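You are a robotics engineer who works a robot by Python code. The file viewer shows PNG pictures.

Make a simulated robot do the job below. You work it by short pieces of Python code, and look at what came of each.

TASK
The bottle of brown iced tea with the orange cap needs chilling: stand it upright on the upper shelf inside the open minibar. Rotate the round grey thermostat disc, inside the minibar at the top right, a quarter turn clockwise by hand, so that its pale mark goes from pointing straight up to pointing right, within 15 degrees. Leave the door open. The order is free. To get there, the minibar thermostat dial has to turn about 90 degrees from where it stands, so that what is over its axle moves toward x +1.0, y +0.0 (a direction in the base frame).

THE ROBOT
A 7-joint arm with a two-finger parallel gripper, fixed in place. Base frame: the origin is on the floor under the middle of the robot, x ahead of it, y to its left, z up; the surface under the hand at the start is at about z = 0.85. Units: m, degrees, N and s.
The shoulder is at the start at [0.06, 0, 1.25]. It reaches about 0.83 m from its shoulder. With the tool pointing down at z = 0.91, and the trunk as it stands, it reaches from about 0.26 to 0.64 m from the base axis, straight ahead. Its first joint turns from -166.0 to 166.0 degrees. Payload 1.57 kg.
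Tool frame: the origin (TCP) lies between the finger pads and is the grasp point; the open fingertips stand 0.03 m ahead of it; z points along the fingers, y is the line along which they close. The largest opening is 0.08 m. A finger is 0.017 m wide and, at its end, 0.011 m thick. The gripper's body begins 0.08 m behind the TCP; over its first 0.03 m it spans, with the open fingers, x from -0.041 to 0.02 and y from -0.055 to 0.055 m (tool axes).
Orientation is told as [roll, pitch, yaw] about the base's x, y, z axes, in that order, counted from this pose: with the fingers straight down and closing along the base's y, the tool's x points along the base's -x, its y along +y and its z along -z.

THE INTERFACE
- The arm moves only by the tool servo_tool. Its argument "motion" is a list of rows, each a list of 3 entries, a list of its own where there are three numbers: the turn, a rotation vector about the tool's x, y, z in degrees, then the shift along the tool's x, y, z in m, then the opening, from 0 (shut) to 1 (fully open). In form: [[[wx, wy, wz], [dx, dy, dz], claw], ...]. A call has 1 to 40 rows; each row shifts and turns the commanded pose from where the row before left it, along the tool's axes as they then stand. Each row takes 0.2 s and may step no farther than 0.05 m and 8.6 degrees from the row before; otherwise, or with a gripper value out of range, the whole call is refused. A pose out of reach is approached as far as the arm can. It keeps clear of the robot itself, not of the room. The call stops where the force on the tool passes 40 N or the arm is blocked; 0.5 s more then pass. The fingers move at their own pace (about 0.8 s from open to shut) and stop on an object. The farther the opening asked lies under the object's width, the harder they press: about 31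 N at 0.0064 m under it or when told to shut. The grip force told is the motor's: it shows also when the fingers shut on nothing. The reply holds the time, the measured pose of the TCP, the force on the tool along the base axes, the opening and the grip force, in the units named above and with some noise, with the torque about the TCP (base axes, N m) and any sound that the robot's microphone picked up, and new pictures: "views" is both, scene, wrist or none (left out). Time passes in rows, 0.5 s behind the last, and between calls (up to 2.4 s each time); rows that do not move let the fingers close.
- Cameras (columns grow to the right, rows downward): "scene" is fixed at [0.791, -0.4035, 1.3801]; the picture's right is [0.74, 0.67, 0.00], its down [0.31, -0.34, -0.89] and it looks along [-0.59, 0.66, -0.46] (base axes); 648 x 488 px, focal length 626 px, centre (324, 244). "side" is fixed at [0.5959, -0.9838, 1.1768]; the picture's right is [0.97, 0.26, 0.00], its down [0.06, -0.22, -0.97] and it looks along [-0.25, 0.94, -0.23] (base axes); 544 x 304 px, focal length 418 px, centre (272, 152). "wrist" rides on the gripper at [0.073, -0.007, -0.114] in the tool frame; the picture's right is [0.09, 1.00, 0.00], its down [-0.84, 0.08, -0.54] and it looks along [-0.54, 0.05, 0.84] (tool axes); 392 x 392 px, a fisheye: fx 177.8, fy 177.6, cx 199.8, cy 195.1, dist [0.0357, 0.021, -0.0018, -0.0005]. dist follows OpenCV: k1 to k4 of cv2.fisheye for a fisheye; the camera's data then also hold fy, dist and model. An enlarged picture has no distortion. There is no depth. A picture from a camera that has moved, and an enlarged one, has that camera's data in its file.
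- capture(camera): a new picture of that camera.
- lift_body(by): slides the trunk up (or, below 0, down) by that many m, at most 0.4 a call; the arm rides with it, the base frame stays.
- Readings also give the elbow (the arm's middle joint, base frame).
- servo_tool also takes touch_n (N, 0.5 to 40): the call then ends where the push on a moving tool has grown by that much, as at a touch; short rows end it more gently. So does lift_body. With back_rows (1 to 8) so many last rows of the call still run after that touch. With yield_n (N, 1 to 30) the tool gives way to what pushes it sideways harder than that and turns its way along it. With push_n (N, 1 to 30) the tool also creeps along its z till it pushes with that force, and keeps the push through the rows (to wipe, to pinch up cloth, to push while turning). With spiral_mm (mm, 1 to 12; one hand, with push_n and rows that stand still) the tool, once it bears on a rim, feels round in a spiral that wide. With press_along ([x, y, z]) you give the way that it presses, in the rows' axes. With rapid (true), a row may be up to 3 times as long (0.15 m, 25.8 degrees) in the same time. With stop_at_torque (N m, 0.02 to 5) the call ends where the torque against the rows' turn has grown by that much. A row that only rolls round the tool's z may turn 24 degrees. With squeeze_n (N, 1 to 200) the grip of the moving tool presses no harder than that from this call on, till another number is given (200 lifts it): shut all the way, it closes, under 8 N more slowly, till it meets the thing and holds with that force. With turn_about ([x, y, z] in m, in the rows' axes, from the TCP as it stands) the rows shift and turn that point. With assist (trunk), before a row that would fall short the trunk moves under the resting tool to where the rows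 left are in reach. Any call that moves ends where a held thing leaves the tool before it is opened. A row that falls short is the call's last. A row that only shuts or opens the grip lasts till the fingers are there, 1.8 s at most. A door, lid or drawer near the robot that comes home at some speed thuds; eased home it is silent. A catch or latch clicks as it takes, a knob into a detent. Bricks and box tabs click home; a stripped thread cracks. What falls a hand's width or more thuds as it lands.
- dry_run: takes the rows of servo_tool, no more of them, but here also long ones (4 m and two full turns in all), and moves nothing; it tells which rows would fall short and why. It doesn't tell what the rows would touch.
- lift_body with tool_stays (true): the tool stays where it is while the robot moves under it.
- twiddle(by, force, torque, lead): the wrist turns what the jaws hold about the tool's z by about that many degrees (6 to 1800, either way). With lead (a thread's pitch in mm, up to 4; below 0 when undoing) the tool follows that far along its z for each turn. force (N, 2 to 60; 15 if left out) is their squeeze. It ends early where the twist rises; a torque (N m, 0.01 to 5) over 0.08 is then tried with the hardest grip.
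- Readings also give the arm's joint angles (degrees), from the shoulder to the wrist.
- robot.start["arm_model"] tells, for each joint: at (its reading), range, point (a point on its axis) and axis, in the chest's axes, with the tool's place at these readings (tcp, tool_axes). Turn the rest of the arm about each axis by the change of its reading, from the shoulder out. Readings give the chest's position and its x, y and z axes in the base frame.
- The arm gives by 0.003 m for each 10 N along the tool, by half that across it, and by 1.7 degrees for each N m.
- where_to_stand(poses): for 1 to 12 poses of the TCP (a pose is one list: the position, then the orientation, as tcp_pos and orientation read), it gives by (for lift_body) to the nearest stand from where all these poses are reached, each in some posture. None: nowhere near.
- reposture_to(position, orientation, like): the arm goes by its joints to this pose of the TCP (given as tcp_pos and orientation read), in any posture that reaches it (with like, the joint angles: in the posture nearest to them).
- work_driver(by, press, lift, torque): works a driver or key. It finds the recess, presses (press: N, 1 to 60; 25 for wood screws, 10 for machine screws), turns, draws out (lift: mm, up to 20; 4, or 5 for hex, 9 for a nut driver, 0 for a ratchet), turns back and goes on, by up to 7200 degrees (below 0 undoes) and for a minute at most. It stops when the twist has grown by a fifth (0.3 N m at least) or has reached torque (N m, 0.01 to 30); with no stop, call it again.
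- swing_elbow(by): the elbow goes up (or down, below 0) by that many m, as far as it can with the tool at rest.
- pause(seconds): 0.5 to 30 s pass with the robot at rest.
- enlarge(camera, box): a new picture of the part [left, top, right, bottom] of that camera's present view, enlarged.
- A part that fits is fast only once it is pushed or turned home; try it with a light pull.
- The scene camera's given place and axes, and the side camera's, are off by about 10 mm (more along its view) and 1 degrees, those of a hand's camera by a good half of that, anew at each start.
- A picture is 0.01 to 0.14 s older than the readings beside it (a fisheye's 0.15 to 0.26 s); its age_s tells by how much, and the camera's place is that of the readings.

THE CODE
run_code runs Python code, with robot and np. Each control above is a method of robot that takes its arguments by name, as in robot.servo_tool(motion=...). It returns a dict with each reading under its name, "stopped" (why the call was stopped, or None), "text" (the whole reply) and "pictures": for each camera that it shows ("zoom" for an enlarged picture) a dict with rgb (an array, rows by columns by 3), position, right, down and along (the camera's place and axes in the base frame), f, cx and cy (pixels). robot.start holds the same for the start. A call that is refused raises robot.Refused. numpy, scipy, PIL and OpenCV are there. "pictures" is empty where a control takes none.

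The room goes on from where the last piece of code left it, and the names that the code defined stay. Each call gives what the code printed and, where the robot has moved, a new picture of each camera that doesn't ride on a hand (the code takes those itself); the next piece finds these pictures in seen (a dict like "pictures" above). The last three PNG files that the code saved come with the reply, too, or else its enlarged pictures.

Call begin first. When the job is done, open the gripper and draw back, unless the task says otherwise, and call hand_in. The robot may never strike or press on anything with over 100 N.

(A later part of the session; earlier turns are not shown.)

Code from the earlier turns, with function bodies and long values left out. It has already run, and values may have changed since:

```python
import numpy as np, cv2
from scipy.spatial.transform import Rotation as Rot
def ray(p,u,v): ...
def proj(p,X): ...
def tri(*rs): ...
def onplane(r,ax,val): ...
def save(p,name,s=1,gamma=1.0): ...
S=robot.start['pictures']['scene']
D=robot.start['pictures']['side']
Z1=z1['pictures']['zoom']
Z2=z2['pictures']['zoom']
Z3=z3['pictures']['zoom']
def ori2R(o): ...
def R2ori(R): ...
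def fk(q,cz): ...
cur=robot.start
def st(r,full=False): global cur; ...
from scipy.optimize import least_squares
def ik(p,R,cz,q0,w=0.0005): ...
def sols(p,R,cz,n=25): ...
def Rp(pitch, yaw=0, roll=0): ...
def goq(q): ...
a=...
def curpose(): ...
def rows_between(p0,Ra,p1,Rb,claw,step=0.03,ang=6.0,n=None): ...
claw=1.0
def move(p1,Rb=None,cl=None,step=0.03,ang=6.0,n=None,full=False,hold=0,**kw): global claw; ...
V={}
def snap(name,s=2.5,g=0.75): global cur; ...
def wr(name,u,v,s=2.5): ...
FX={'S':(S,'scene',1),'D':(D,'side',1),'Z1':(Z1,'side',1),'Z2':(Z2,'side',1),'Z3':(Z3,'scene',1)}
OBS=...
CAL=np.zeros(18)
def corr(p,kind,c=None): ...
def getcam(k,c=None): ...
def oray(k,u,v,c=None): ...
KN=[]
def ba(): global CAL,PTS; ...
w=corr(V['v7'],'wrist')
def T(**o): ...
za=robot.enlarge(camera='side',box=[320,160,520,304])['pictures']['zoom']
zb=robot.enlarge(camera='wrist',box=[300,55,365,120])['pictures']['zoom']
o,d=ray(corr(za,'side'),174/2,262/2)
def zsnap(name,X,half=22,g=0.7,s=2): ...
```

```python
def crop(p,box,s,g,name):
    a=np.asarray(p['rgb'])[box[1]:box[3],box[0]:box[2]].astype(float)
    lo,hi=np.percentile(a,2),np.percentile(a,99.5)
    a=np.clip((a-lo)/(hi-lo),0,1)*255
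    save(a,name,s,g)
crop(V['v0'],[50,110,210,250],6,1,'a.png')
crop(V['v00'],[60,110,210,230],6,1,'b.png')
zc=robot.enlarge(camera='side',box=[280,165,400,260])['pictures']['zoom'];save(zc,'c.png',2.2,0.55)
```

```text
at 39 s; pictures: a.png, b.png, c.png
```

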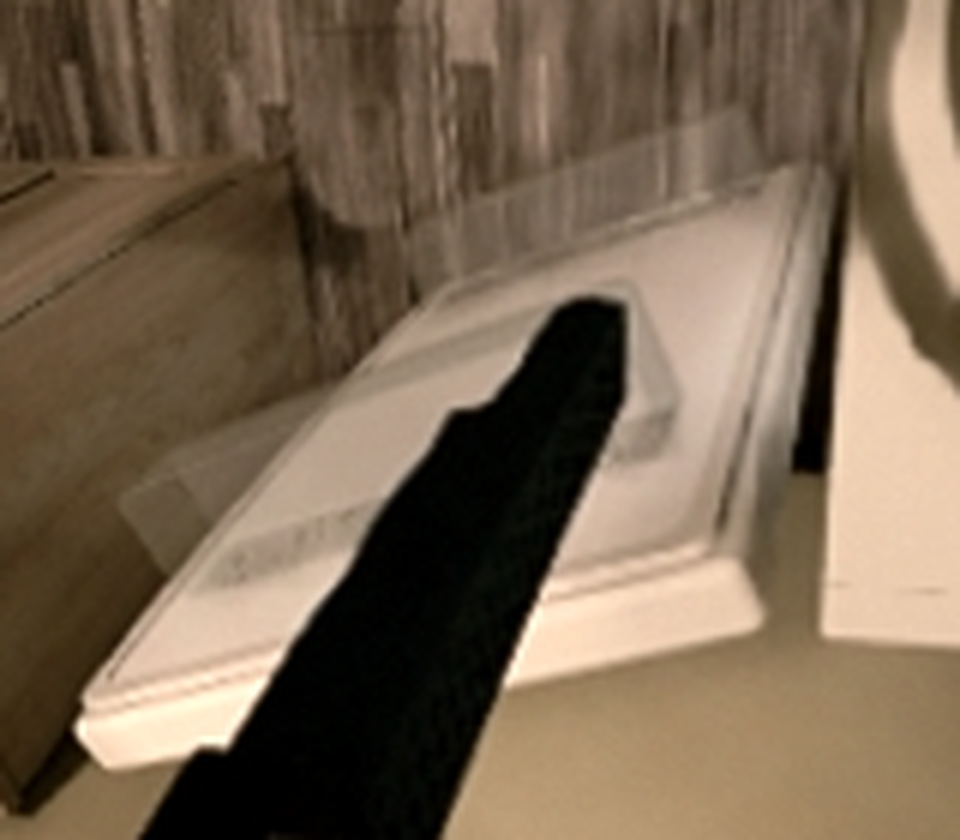

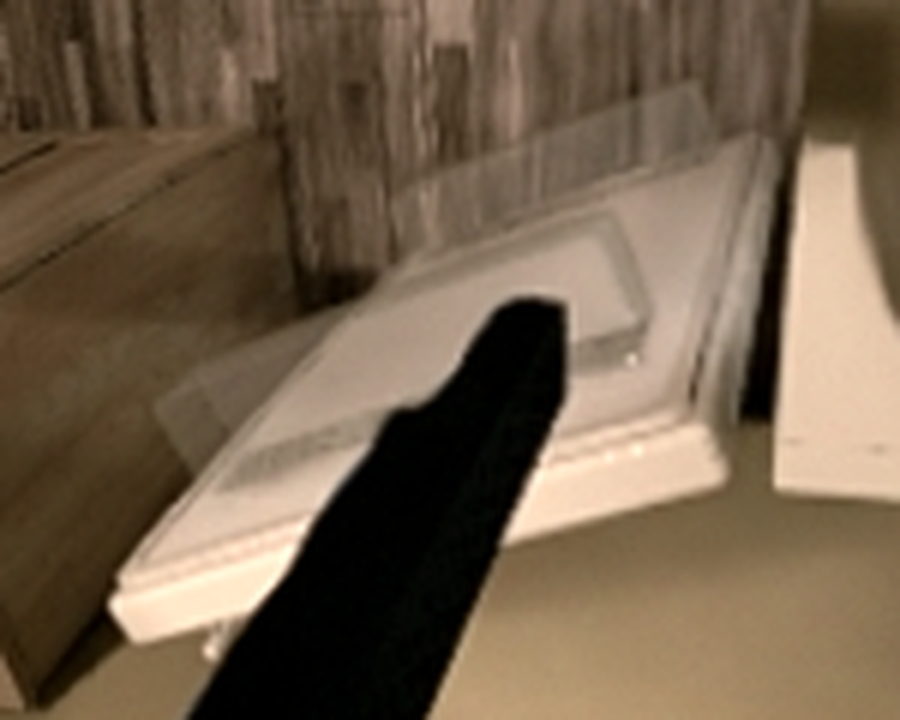

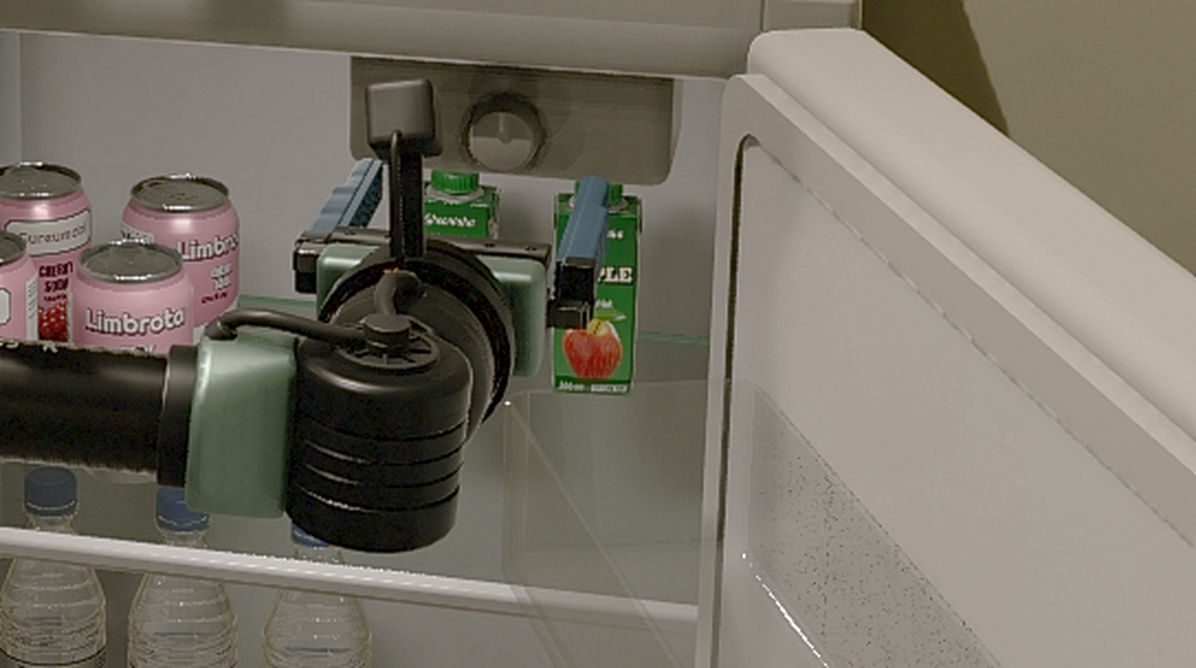

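```python
ZC=corr(zc,'side')
def cr(k,box,u,v,s=6): return ray(corr(V[k],'wrist'),box[0]+(u+.5)/s-.5,box[1]+(v+.5)/s-.5)
b0=[50,110];b1=[60,110]
def zr(p,u,v,s): return ray(p,(u+.5)/s-.5,(v+.5)/s-.5)
print('far top outer',tri(cr('v0',b0,118,500),cr('v00',b1,155,402)))
print('near top outer',tri(zr(ZC,507,402,2.2),cr('v00',b1,597,232)))
print('near top outer(2)',tri(zr(ZC,507,402,2.2),cr('v00',b1,612,212),cr('v0',b0,630,280)))
print('near bottom outer',tri(zr(ZC,505,580,2.2),cr('v00',b1,612,212),cr('v0',b0,630,280)))
print('near top inner',tri(zr(ZC,752,385,2.2),cr('v00',b1,640,362),cr('v0',b0,660,455),oray('v5',930,508),oray('v4',890,503)))
# hand points as seen from side
w=V['d1']
for P in ([0,0.0455,0.03],[0,-0.0455,0.03],[0,0,-0.225],[0.073,-0.007,-0.114]):
    print(P,proj(ZC,w['tcp']+w['R']@np.array(P))*2.2)
print('dial',proj(ZC,PTS['dial'])*2.2, proj(corr(V['d1'],'wrist'),PTS['dial'])*2.5)
```

```text
far top outer (array([ 0.6255, -0.3249,  0.7303]), [0.0011, 0.0011])
near top outer (array([0.4713, 0.064 , 0.7181]), [0.0008, 0.0008])
near top outer(2) (array([0.4605, 0.0758, 0.709 ]), [0.0107, 0.0038, 0.008])
near bottom outer (array([0.476 , 0.0615, 0.647 ]), [0.0025, 0.0019, 0.001])
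near top inner (array([0.5658, 0.0931, 0.721 ]), [0.0044, 0.0049, 0.0033, 0.0029, 0.0034])
[0, 0.0455, 0.03] [599.1325 197.3316]
[0, -0.0455, 0.03] [376.1472 179.4218]
[0, 0, -0.225] [382.2861 436.9382]
[0.073, -0.007, -0.114] [418.6598 120.5859]
dial [503.0267 139.6412] [502.7016 521.4683]
at 39 s; pictures: none, as the robot has not moved
```

```python
r=move([0.45,0.15,0.775],Rp(0,0,-25),cl=0.6,step=0.01,hold=2)
z=zsnap('d2',PTS['dial'],35)
r=move([0.45,0.15,0.775],Rp(0,0,25),step=0.01,hold=2)
z=zsnap('d3',PTS['dial'],35)
save(V['d2'],'d2.png',2.5,0.6);save(V['d3'],'d3.png',2.5,0.6)
zc2=robot.enlarge(camera='side',box=[280,165,400,260])['pictures']['zoom'];save(zc2,'c.png',2.2,0.55)
```

```text
{'stopped': None, 'clock': 40.8, 'tcp_pos': [0.4487, 0.1481, 0.7753], 'orientation': [90.3, 64.7, 0.3], 'force': [-0.6, -0.8, 0.0], 'ft_torque': [-0.02, -0.06, 0.01], 'grip_width': 0.0481, 'grip_force': 0.0, 'joint angles': [-117.1, -27.9, 104.0, 80.8, -62.6, 79.7, -116.9], 'elbow': [0.1518, -0.1188, 0.8123], 'chest position': [-0.0003, -0.0003, 1.072]}
  >> ['mean force: [0.16, -0.14, 0.06]', "joints allow a turn about the tool's z of: [320.0, -50.0]"]
{'stopped': None, 'clock': 43.6, 'tcp_pos': [0.4505, 0.1518, 0.775], 'orientation': [-90.0, 64.5, -179.8], 'force': [-0.1, 0.0, 0.6], 'ft_torque': [-0.03, 0.02, 0.03], 'grip_width': 0.0481, 'grip_force': 0.2, 'joint angles': [-116.1, -32.1, 98.1, 80.6, -57.3, 75.9, -68.3], 'elbow': [0.1586, -0.1354, 0.8194], 'chest position': [-0.0003, -0.0003, 1.0722]}
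  >> ['mean force: [0.13, 0.33, 0.05]', "joints allow a turn about the tool's z of: [270.0, -110.0]"]
at 44 s; pictures: scene, side, d2.png, d3.png, c.png
```

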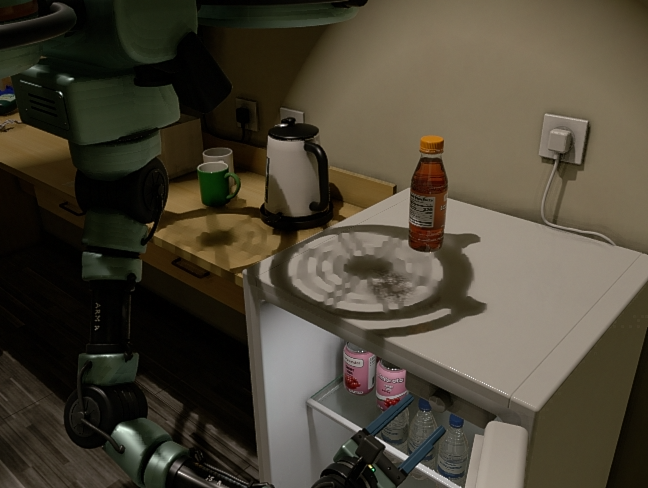

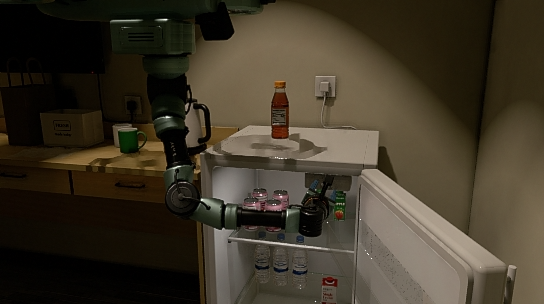

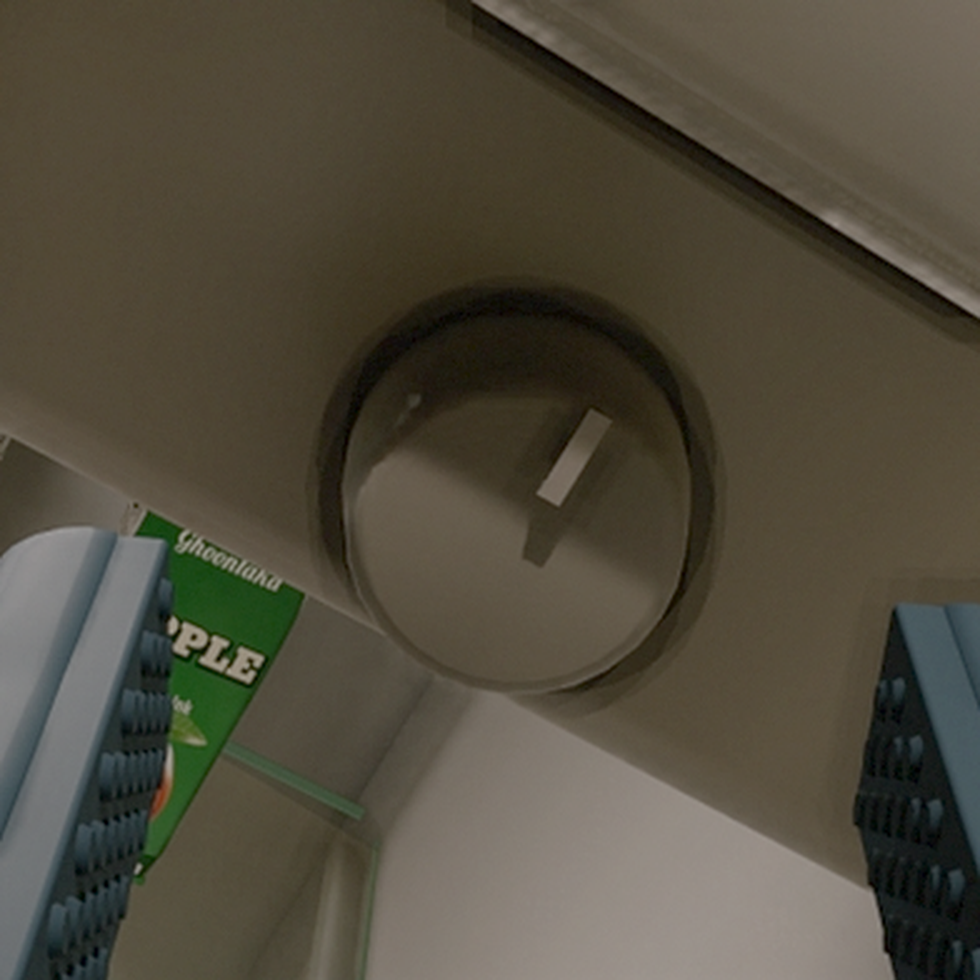

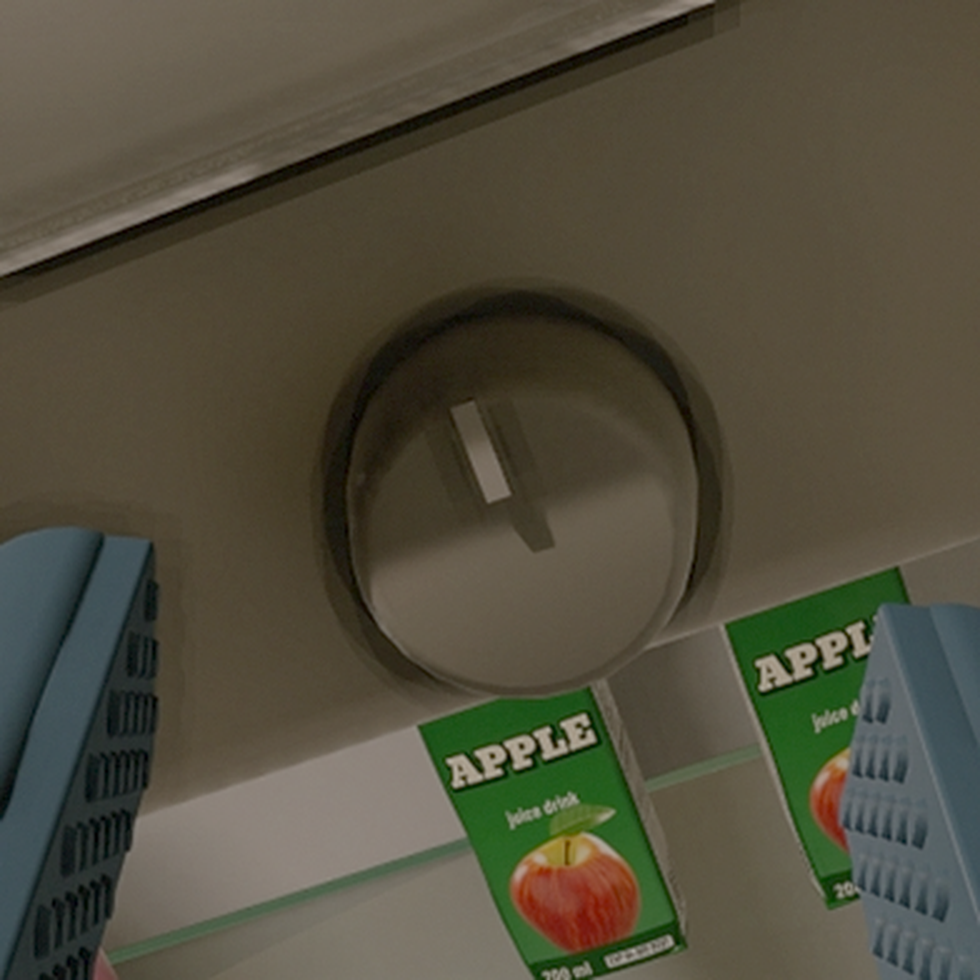

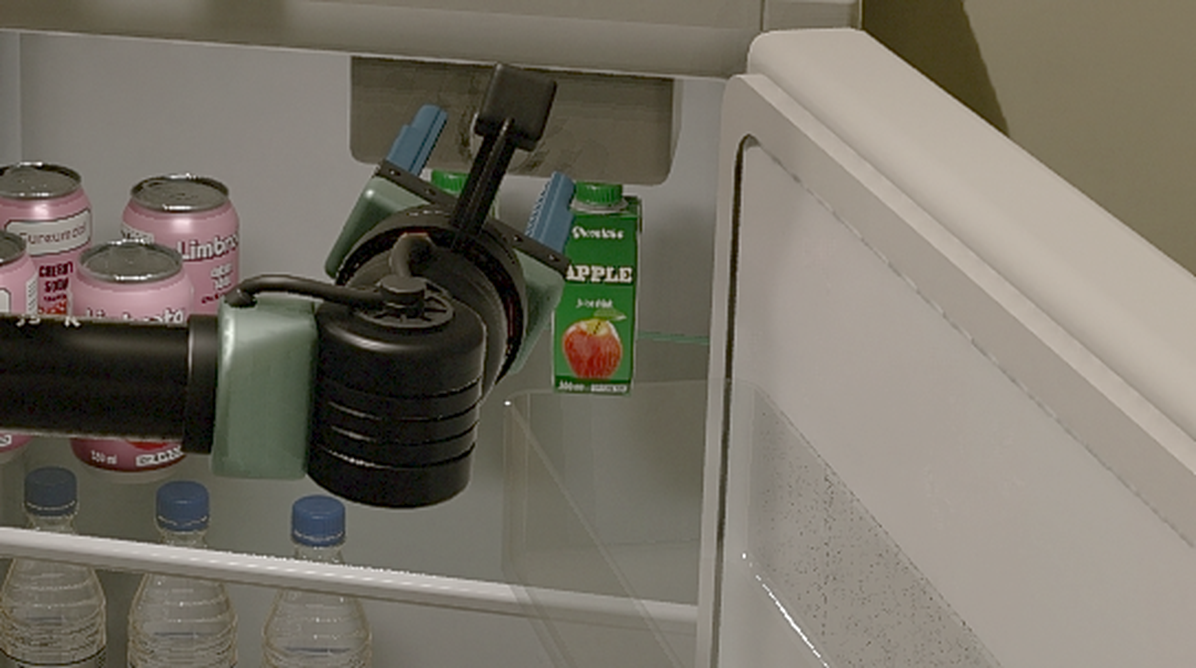

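```python
OBS['shelfL'].pop('v6',None)
V['zb']=dict(zb);V['zb']['R']=V['v7']['R'];V['zb']['tcp']=V['v7']['tcp']
_g=getcam
def getcam(k,c=None):
    if k in FX: return corr(FX[k][0],FX[k][1],c),FX[k][2]
    return corr(V[k],'wrist',c),(2 if k in('v0','v00','zb') else 2.5)
print('mark top',T(d1=(536,397),d2=(601,414),d3=(461,403),zb=(287,581)))
print('mark bot',T(d1=(529,490),d2=(548,501),d3=(499,500),zb=(272,611)))
print('face',T(d1=(528,535),d2=(519,541),d3=(528,546),zb=(260,628),Z2=(257,107),Z3=(398,262)))
for k,L,Rr in (('d2',(165,539),(897,605)),('d3',(153,540),(884,605))):
    w=corr(V[k],'wrist')
    for uv in (L,Rr):
        o,d=oray(k,*uv);ot=w['R'].T@(o-w['tcp']);dt=w['R'].T@d
        print(k,onplane((ot,dt),2,0.03),onplane((ot,dt),0,0.0085))
for k,pts in (('d1',[(378,530),(677,540),(530,678)]),('d2',[(350,530),(688,550),(510,693)]),('d3',[(358,540),(696,550),(528,695)])):
    print(k,[onplane(oray(k,*uv),1,0.215) for uv in pts])
for k,pts in (('d1',[(367,490),(680,500),(530,336)]),('d2',[(342,480),(691,490),(520,311)]),('d3',[(348,480),(698,490),(525,314)])):
    print(k,[onplane(oray(k,*uv),1,0.228) for uv in pts])
```

```text
mark top (array([0.4509, 0.21  , 0.7862]), [0.0005, 0.0003, 0.0006, 0.0007])
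mark bot (array([0.451 , 0.2098, 0.7779]), [0.0006, 0.0003, 0.0007, 0.0007])
face (array([0.4512, 0.2125, 0.7735]), [0.0009, 0.0006, 0.0017, 0.0006, 0.0014, 0.0013])
d2 [ 0.0089 -0.0235  0.03  ] [ 0.0085 -0.0236  0.0309]
d2 [0.0086 0.0258 0.03  ] [0.0085 0.0259 0.0303]
d3 [ 0.0083 -0.0242  0.03  ] [ 0.0085 -0.0241  0.0295]
d3 [0.008  0.0262 0.03  ] [0.0085 0.0259 0.0288]
d1 [array([0.4381, 0.215 , 0.7713]), array([0.466 , 0.215 , 0.7729]), array([0.4535, 0.215 , 0.758 ])]
d2 [array([0.4388, 0.215 , 0.7658]), array([0.464 , 0.215 , 0.7785]), array([0.4578, 0.215 , 0.7596])]
d3 [array([0.438 , 0.215 , 0.7761]), array([0.4641, 0.215 , 0.7655]), array([0.4464, 0.215 , 0.7579])]
d1 [array([0.4364, 0.228 , 0.7707]), array([0.4671, 0.228 , 0.7725]), array([0.4509, 0.228 , 0.7868])]
d2 [array([0.4378, 0.228 , 0.7645]), array([0.4647, 0.228 , 0.7792]), array([0.4438, 0.228 , 0.7853])]
d3 [array([0.4366, 0.228 , 0.7769]), array([0.4651, 0.228 , 0.7654]), array([0.4562, 0.228 , 0.7853])]
at 44 s; pictures: none, as the robot has not moved
```

```python
def meanpose(n=4):
    global cur
    P=[];Rs=[]
    for i in range(n):
        r=robot.pause(seconds=0.5);P.append(r['tcp_pos']);Rs.append(ori2R(r['orientation']))
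    cur=dict(r);cur['tcp_pos']=np.mean(P,0).round(4).tolist();cur['orientation']=R2ori(Rot.from_matrix(np.array(Rs)).mean().as_matrix()).round(3).tolist()
    print('mean',cur['tcp_pos'],cur['orientation'],'F',r['force'],r['ft_torque'],'sd',np.std(P,0))
DC=np.array([0.4508,0.212,0.7735])
r=move([DC[0],0.17,DC[2]],Rp(0,0,-23),cl=0.54,step=0.01,hold=2)
meanpose()
r=move([DC[0],0.193,DC[2]],Rp(0,0,-23),step=0.003,touch_n=3)
meanpose()
z=zsnap('d4',DC,40,0.6)
```

```text
{'stopped': None, 'clock': 46.5, 'tcp_pos': [0.4502, 0.1687, 0.7726], 'orientation': [89.5, 66.7, -0.5], 'force': [-0.4, -0.7, 0.7], 'ft_torque': [0.01, -0.02, 0.03], 'grip_width': 0.0431, 'grip_force': 0.1, 'joint angles': [-118.9, -27.6, 102.9, 81.4, -62.9, 76.5, -115.1], 'elbow': [0.1563, -0.1136, 0.8082], 'chest position': [0.0002, -0.0003, 1.0727]}
  >> ['mean force: [0.01, 0.33, 0.31]', "joints allow a turn about the tool's z of: [320.0, -60.0]"]
mean [0.4502, 0.1687, 0.7727] [89.575, 66.775, -0.5] F [0.1, 0.0, -0.3] [0.01, 0.03, 0.02] sd [0. 0. 0.]
{'stopped': None, 'clock': 50.8, 'tcp_pos': [0.451, 0.1907, 0.7742], 'orientation': [90.6, 67.0, 0.5], 'force': [0.2, 1.3, 0.4], 'ft_torque': [0.0, -0.05, 0.03], 'grip_width': 0.0431, 'grip_force': 0.0, 'joint angles': [-122.2, -26.4, 104.2, 81.7, -63.9, 74.2, -114.3], 'elbow': [0.1563, -0.1016, 0.8036], 'chest position': [0.0002, -0.0003, 1.073]}
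  >> ["joints allow a turn about the tool's z of: [320.0, -60.0]"]
mean [0.4508, 0.1906, 0.7738] [90.5, 67.0, 0.4] F [-0.8, 1.0, 0.1] [-0.04, 0.0, 0.0] sd [0. 0. 0.]
at 53 s; pictures: scene, side, d4_full.png, d4.png
```

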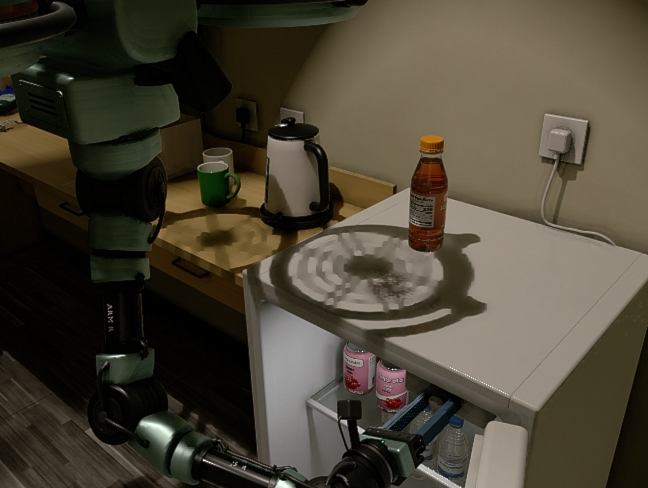

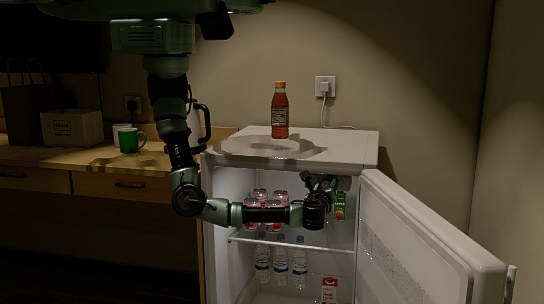

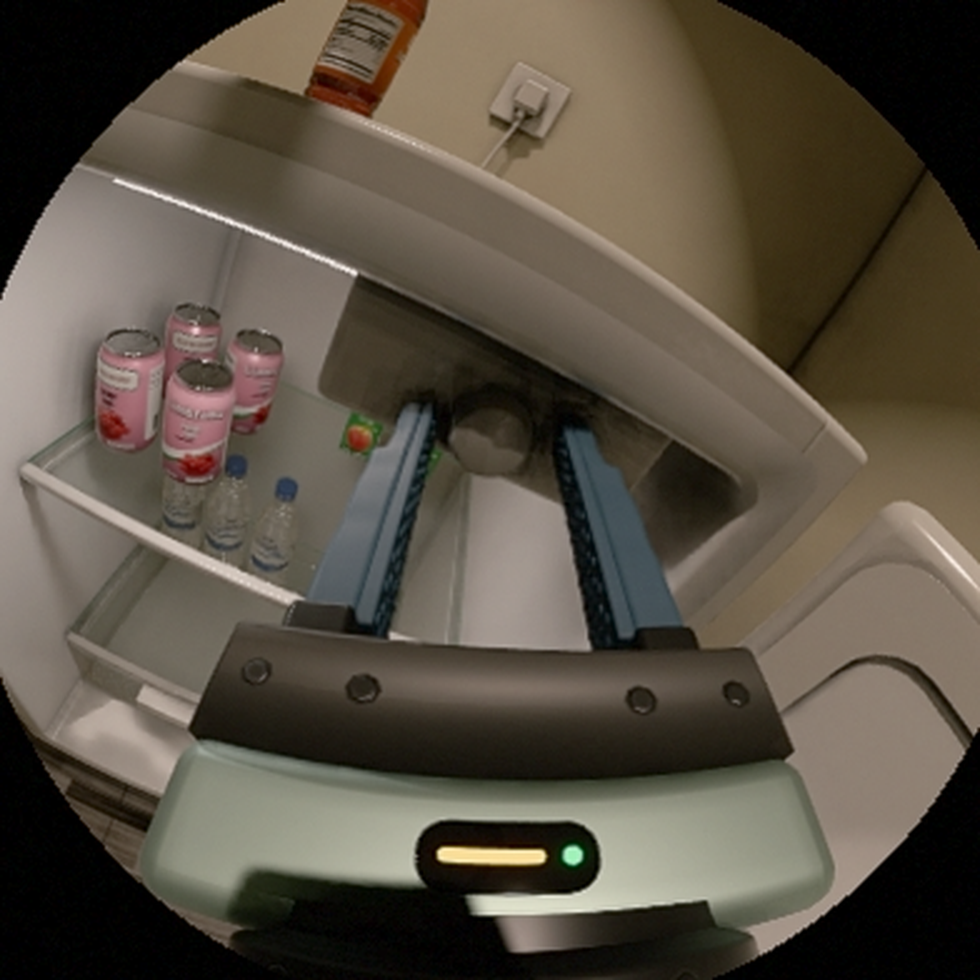

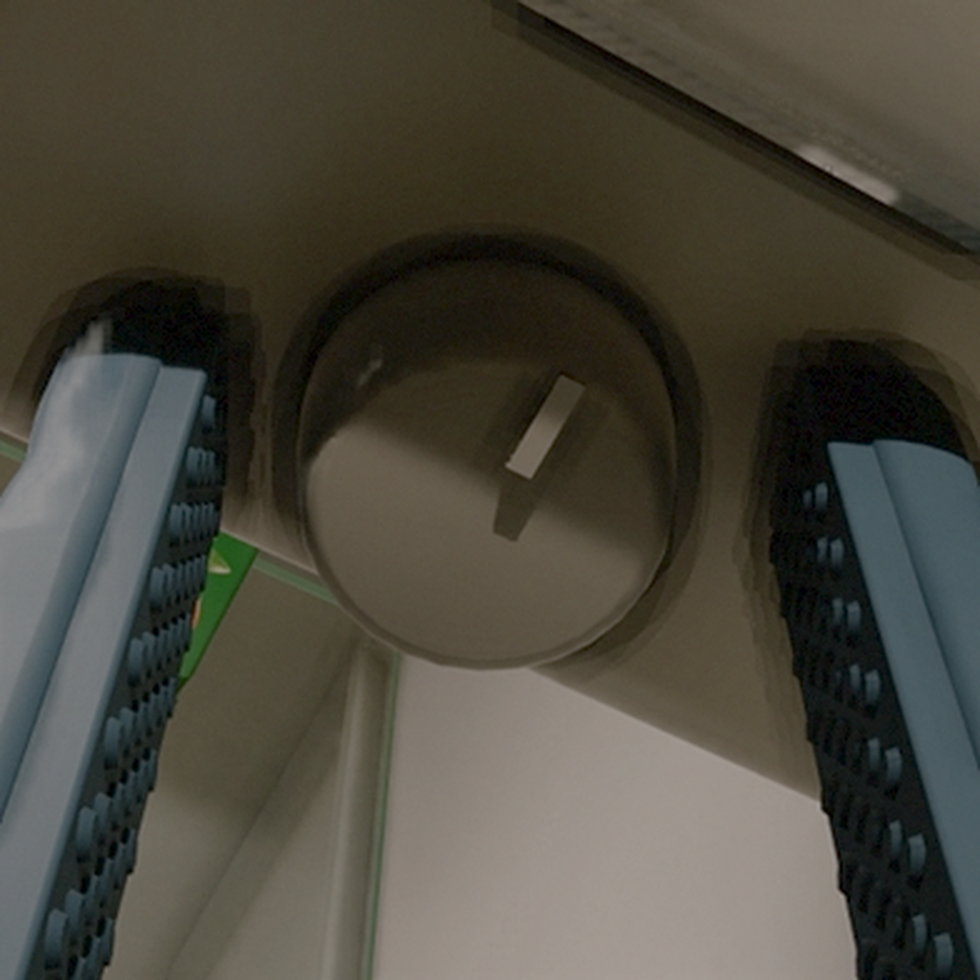

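```python
def toolray(k,u,v):
    w=V[k];o,d=oray(k,u,v);return w['R'].T@(o-w['tcp']),w['R'].T@d
print('tips',onplane(toolray('d4',205,372),2,0.03),onplane(toolray('d4',829,443),2,0.03))
print('mark top',T(d1=(536,397),d2=(601,414),d3=(461,403),zb=(287,581),d4=(573,380)))
for zt in (0.020,0.022):
    P=np.array([onplane(toolray('d4',*uv),2,zt) for uv in [(305,490),(340,603),(400,651),(480,669),(570,652),(640,598),(672,520),(345,420),(470,352)]])
    s=least_squares(lambda c:np.hypot(P[:,0]-c[0],P[:,1]-c[1])-c[2],[0,0,0.015]);print(zt,s.x,s.fun)
r=robot.servo_tool(motion=[[[0,0,0],[0,0,0.001],claw]]*10,touch_n=2.5);st(r,True)
```

```text
tips [ 0.0051 -0.0228  0.03  ] [0.0034 0.0256 0.03  ]
mark top (array([0.4509, 0.2101, 0.7862]), [0.0006, 0.0002, 0.0006, 0.0007, 0.0004])
0.02 [-0.0003 -0.0006  0.0134] [ 0.0003  0.0001  0.0001 -0.0002 -0.0002 -0.      0.0003 -0.0003 -0.    ]
0.022 [-0.0013 -0.0005  0.0135] [ 0.0003  0.0001  0.0001 -0.0002 -0.0002 -0.      0.0003 -0.0004 -0.0001]
{'stopped': "stopped in row 7: the force on the tool changed by as much as was asked; the commanded pose now lies on the row's line, as far along as the tool got", 'clock': 55.2, 'tcp_pos': [0.4503, 0.1959, 0.774], 'orientation': [90.5, 67.0, 0.4], 'force': [-0.5, -1.2, -0.6], 'ft_torque': [-0.03, 0.0, 0.02], 'grip_width': 0.0431, 'grip_force': 0.6, 'joint angles': [-122.6, -26.4, 103.9, 81.9, -63.9, 73.5, -114.3], 'elbow': [0.1592, -0.1039, 0.8077], 'chest position': [0.0002, -0.0004, 1.073]}
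clock: 55.2
tcp_pos: [0.4503, 0.1959, 0.774]
orientation: [90.5, 67.0, 0.4]
force: [-0.5, -1.2, -0.6]
ft_torque: [-0.03, 0.0, 0.02]
grip_width: 0.0431
grip_force: 0.6
joint angles: [-122.6, -26.4, 103.9, 81.9, -63.9, 73.5, -114.3]
elbow: [0.1592, -0.1039, 0.8077]
joints allow a turn about the tool's z of: [320.0, -60.0]
trunk travel left (down, up): [-0.448, 0.542]
chest position: [0.0002, -0.0004, 1.073]
chest axes: [[1.0, 0.0, 0.0], [0.0, 1.0, 0.0001], [0.0, -0.0001, 1.0]]
stopped in row 7: the force on the tool changed by as much as was asked; the commanded pose now lies on the row's line, as far along as the tool got
at 55 s; pictures: scene, side
```

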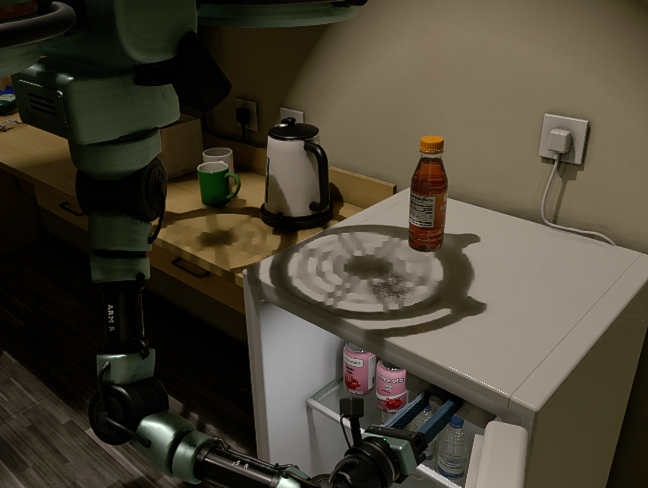

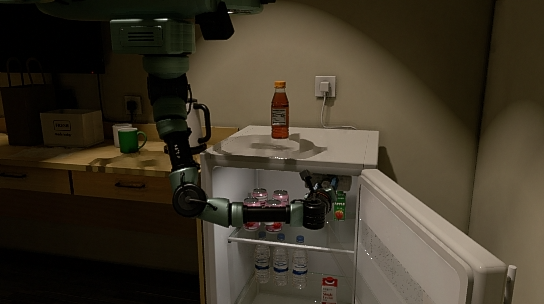

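```python
r=robot.servo_tool(motion=[[[0,0,0],[0,0,-0.001],claw]]*2+[[[0,0,0],[0,0,0],claw]]*2);st(r)
z=zsnap('d5',DC,40,0.6)
for k in ('d2','d3','d4','d5'):
    w=V[k];print(k,w['R'].T@(w['position']-w['tcp']),w['R'].T@w['along'],w['R'].T@w['right'],w['f'],w['cx'],w['cy'])
a=np.hstack([V[k+'_full']['rgb'][140:270,130:270] for k in ('d2','d4','d5')]);save(a,'a.png',3,0.7)
```

```text
{'stopped': None, 'clock': 56.1, 'tcp_pos': [0.4504, 0.1942, 0.7742], 'orientation': [90.5, 67.0, 0.4], 'force': [-0.7, -0.8, 0.0], 'ft_torque': [-0.02, 0.03, -0.02], 'grip_width': 0.0431, 'grip_force': 0.1, 'joint angles': [-122.2, -26.3, 103.7, 81.9, -63.9, 73.7, -114.3], 'elbow': [0.1607, -0.1011, 0.8068], 'chest position': [0.0002, -0.0003, 1.073]}
d2 [ 0.0724 -0.0053 -0.1118] [-0.5388  0.0493  0.841 ] [0.0923 0.9958 0.0008] 932.9 217.4 397.4
d3 [ 0.0734 -0.006  -0.1151] [-0.5399  0.0503  0.8403] [ 0.0915  0.9958 -0.0009] 932.9 211.7 397.4
d4 [ 0.0736 -0.0057 -0.1121] [-0.5398  0.0479  0.8403] [0.0901 0.9958 0.0011] 829.7 210.0 286.2
d5 [ 0.0734 -0.0053 -0.1133] [-0.54    0.0478  0.8403] [0.0913 0.9958 0.0019] 832.1 215.0 276.4
at 57 s; pictures: scene, side, d5_full.png, d5.png, a.png
```

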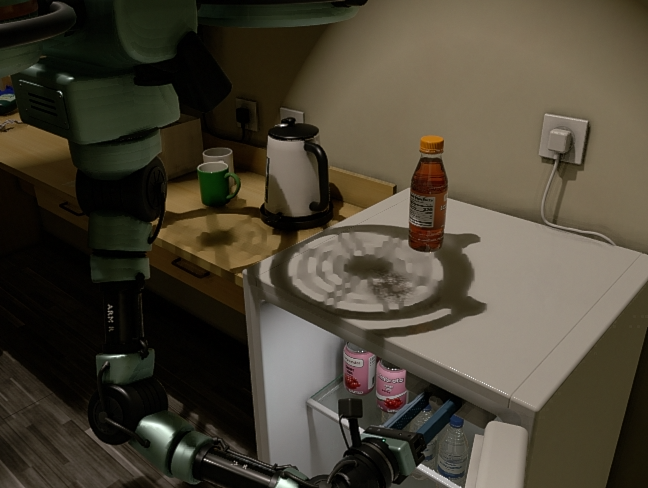

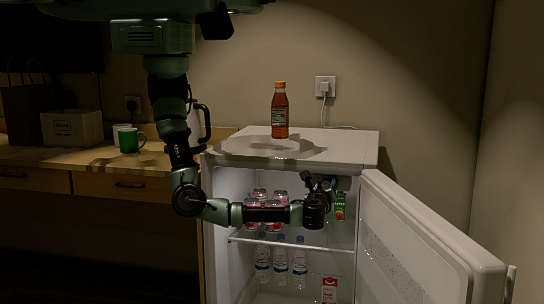

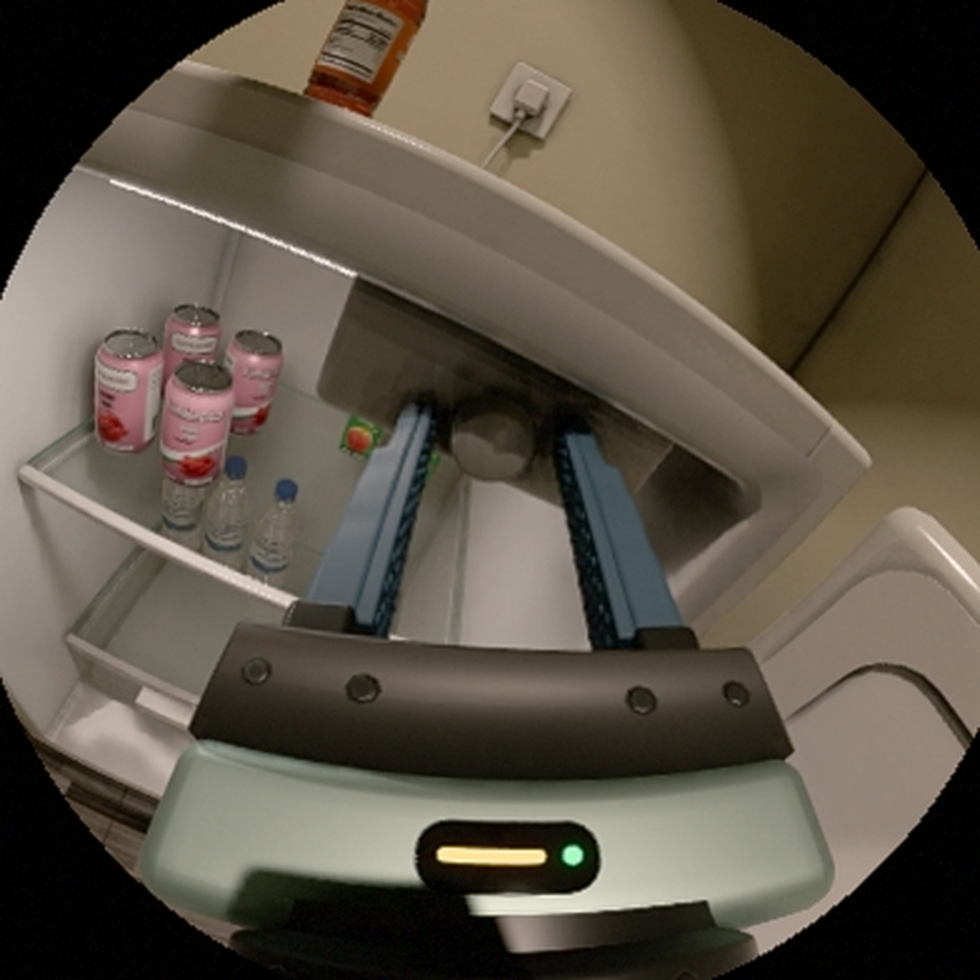

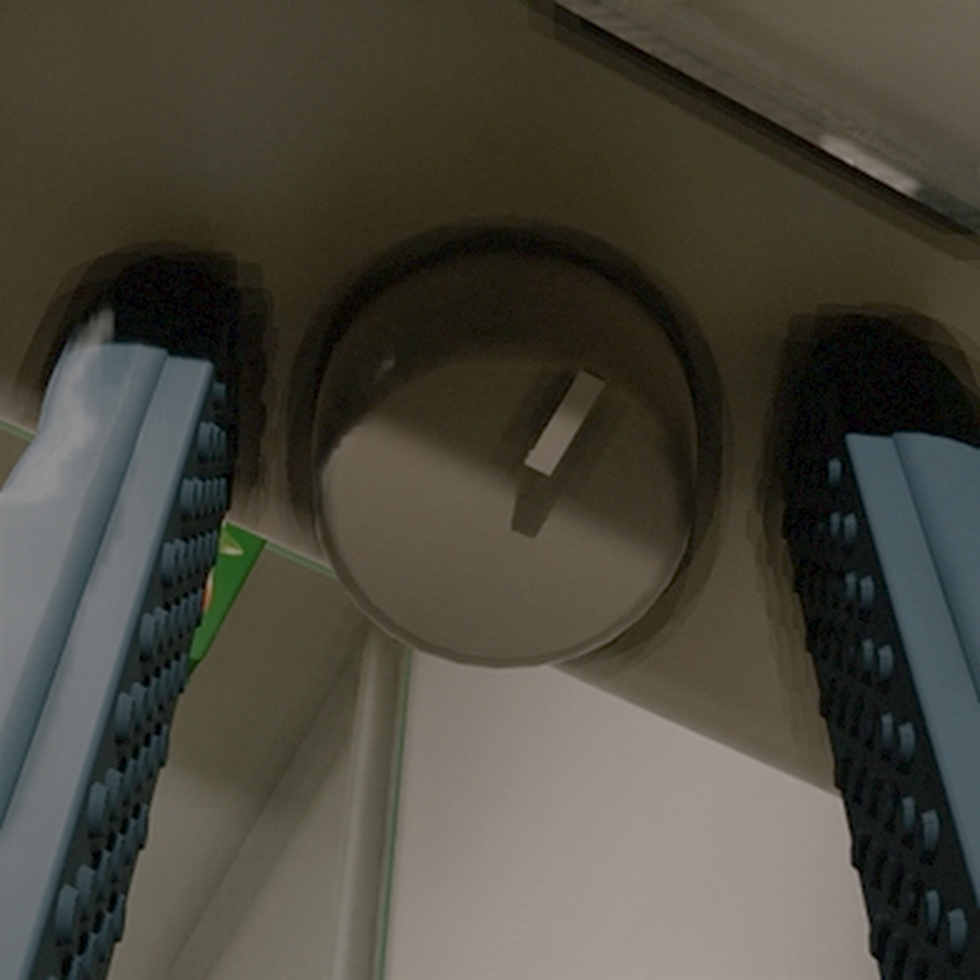

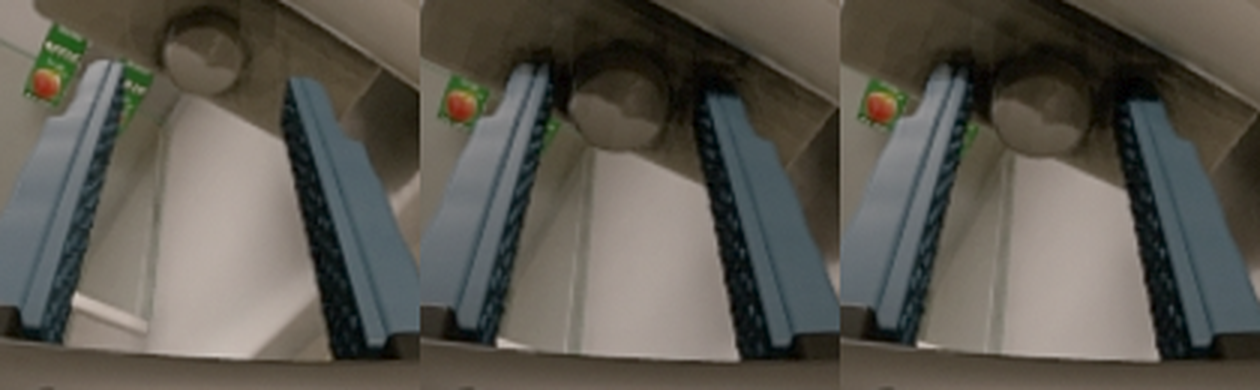

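```python
claw=0.0
r=robot.servo_tool(motion=[[[0,0,0],[0,-0.0006,0],0.54],[[0,0,0],[0,0,0],0.0]]+[[[0,0,0],[0,0,0],0.0]]*6,squeeze_n=18);st(r,True)
z=zsnap('d6',DC,40,0.6)
```

```text
{'stopped': None, 'clock': 58.7, 'tcp_pos': [0.4487, 0.1943, 0.7745], 'orientation': [90.6, 67.0, 0.4], 'force': [-2.2, 1.0, -0.6], 'ft_torque': [-0.01, 0.03, -0.01], 'grip_width': 0.0296, 'grip_force': 18.7, 'joint angles': [-121.9, -26.2, 103.5, 82.2, -64.0, 73.7, -114.2], 'elbow': [0.1598, -0.1022, 0.806], 'chest position': [0.0001, -0.0002, 1.073]}
clock: 58.7
tcp_pos: [0.4487, 0.1943, 0.7745]
orientation: [90.6, 67.0, 0.4]
force: [-2.2, 1.0, -0.6]
mean force: [-1.36, 1.07, -0.11]
ft_torque: [-0.01, 0.03, -0.01]
grip_width: 0.0296
grip_force: 18.7
joint angles: [-121.9, -26.2, 103.5, 82.2, -64.0, 73.7, -114.2]
elbow: [0.1598, -0.1022, 0.806]
joints allow a turn about the tool's z of: [320.0, -60.0]
trunk travel left (down, up): [-0.448, 0.542]
chest position: [0.0001, -0.0002, 1.073]
chest axes: [[1.0, 0.0, 0.0002], [0.0, 1.0, -0.0001], [-0.0002, 0.0001, 1.0]]
at 59 s; pictures: scene, side, d6_full.png, d6.png
```

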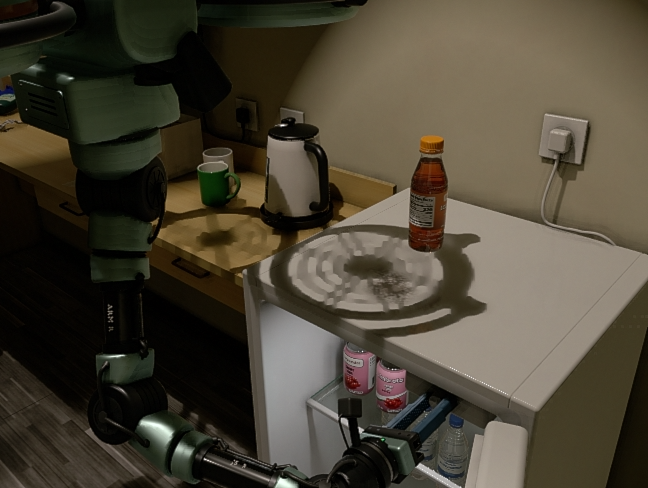

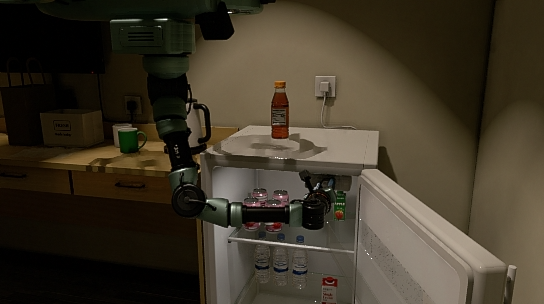

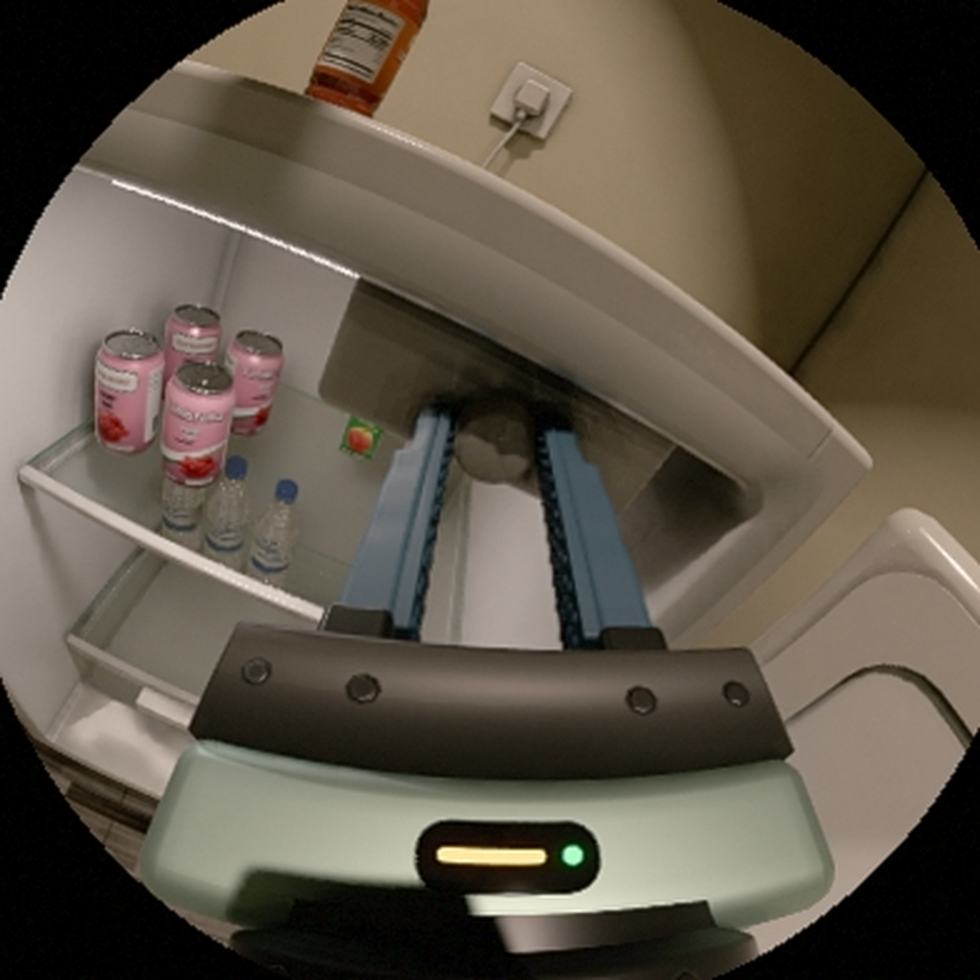

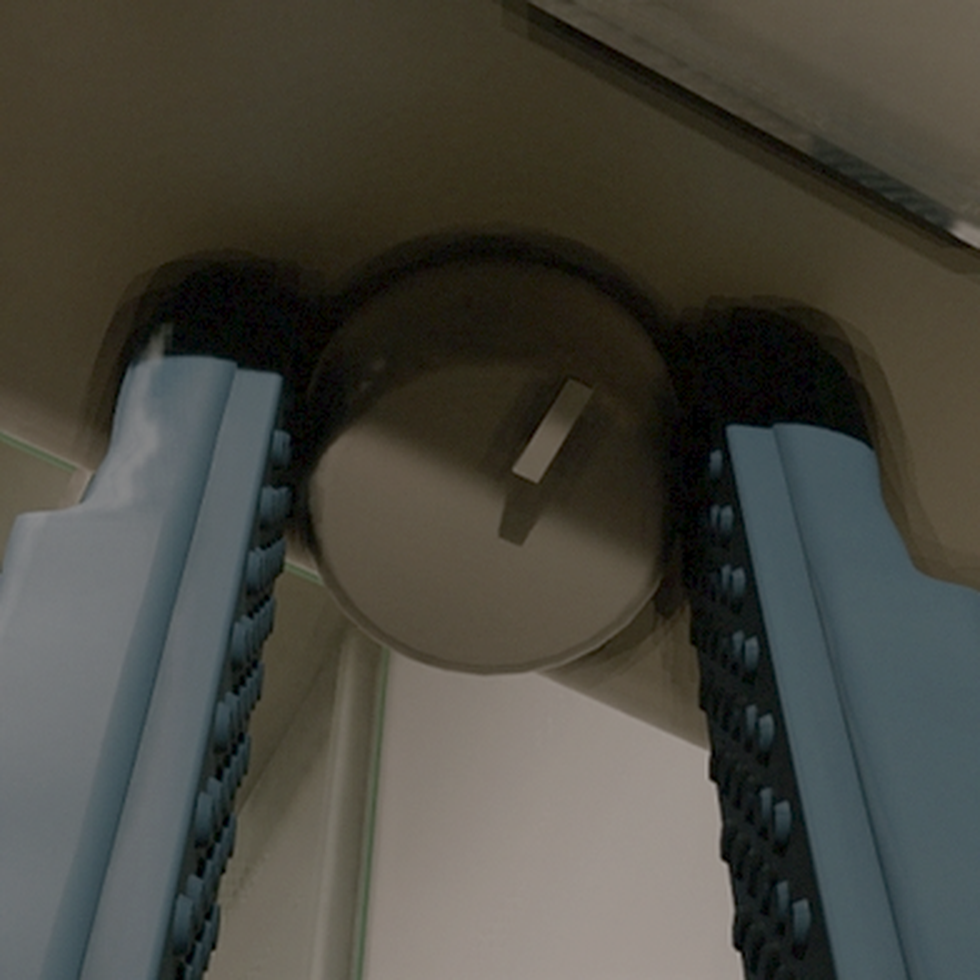

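```python
for i in range(3):
    r=robot.servo_tool(motion=[[[0,0,3.0],[0,0,0],0.0]]*5,stop_at_torque=0.5);st(r)
    print([l for l in r['text'].split('\n') if 'sound' in l or 'click' in l or 'hear' in l])
    if r['stopped'] or np.linalg.norm(r['force'])>10: break
z=zsnap('d7',DC,40,0.6)
```

```text
{'stopped': None, 'clock': 60.5, 'tcp_pos': [0.4494, 0.1946, 0.7741], 'orientation': [93.0, 81.6, 3.0], 'force': [-2.5, -1.3, 3.1], 'ft_torque': [0.05, 0.01, -0.05], 'grip_width': 0.0296, 'grip_force': 18.8, 'joint angles': [-121.4, -27.8, 101.2, 81.8, -61.7, 72.3, -100.7], 'elbow': [0.1618, -0.1081, 0.8097], 'chest position': [-0.0001, -0.0005, 1.073]}
[]
{'stopped': None, 'clock': 61.7, 'tcp_pos': [0.4495, 0.1937, 0.7755], 'orientation': [-91.9, 83.2, 178.0], 'force': [3.2, 1.8, 0.3], 'ft_torque': [-0.02, -0.03, 0.03], 'grip_width': 0.0296, 'grip_force': 18.6, 'joint angles': [-120.9, -28.8, 99.7, 82.2, -60.6, 71.3, -85.6], 'elbow': [0.1621, -0.1127, 0.8104], 'chest position': [0.0004, -0.0002, 1.0728]}
[]
{'stopped': None, 'clock': 63.1, 'tcp_pos': [0.4503, 0.1945, 0.7739], 'orientation': [-90.6, 68.3, 179.2], 'force': [1.1, 0.6, 0.6], 'ft_torque': [0.12, 0.0, 0.18], 'grip_width': 0.0296, 'grip_force': 18.3, 'joint angles': [-120.6, -29.8, 98.2, 82.0, -59.2, 70.3, -71.3], 'elbow': [0.1656, -0.1166, 0.8145], 'chest position': [0.0002, -0.0002, 1.0731]}
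[]
at 64 s; pictures: scene, side, d7_full.png, d7.png
```

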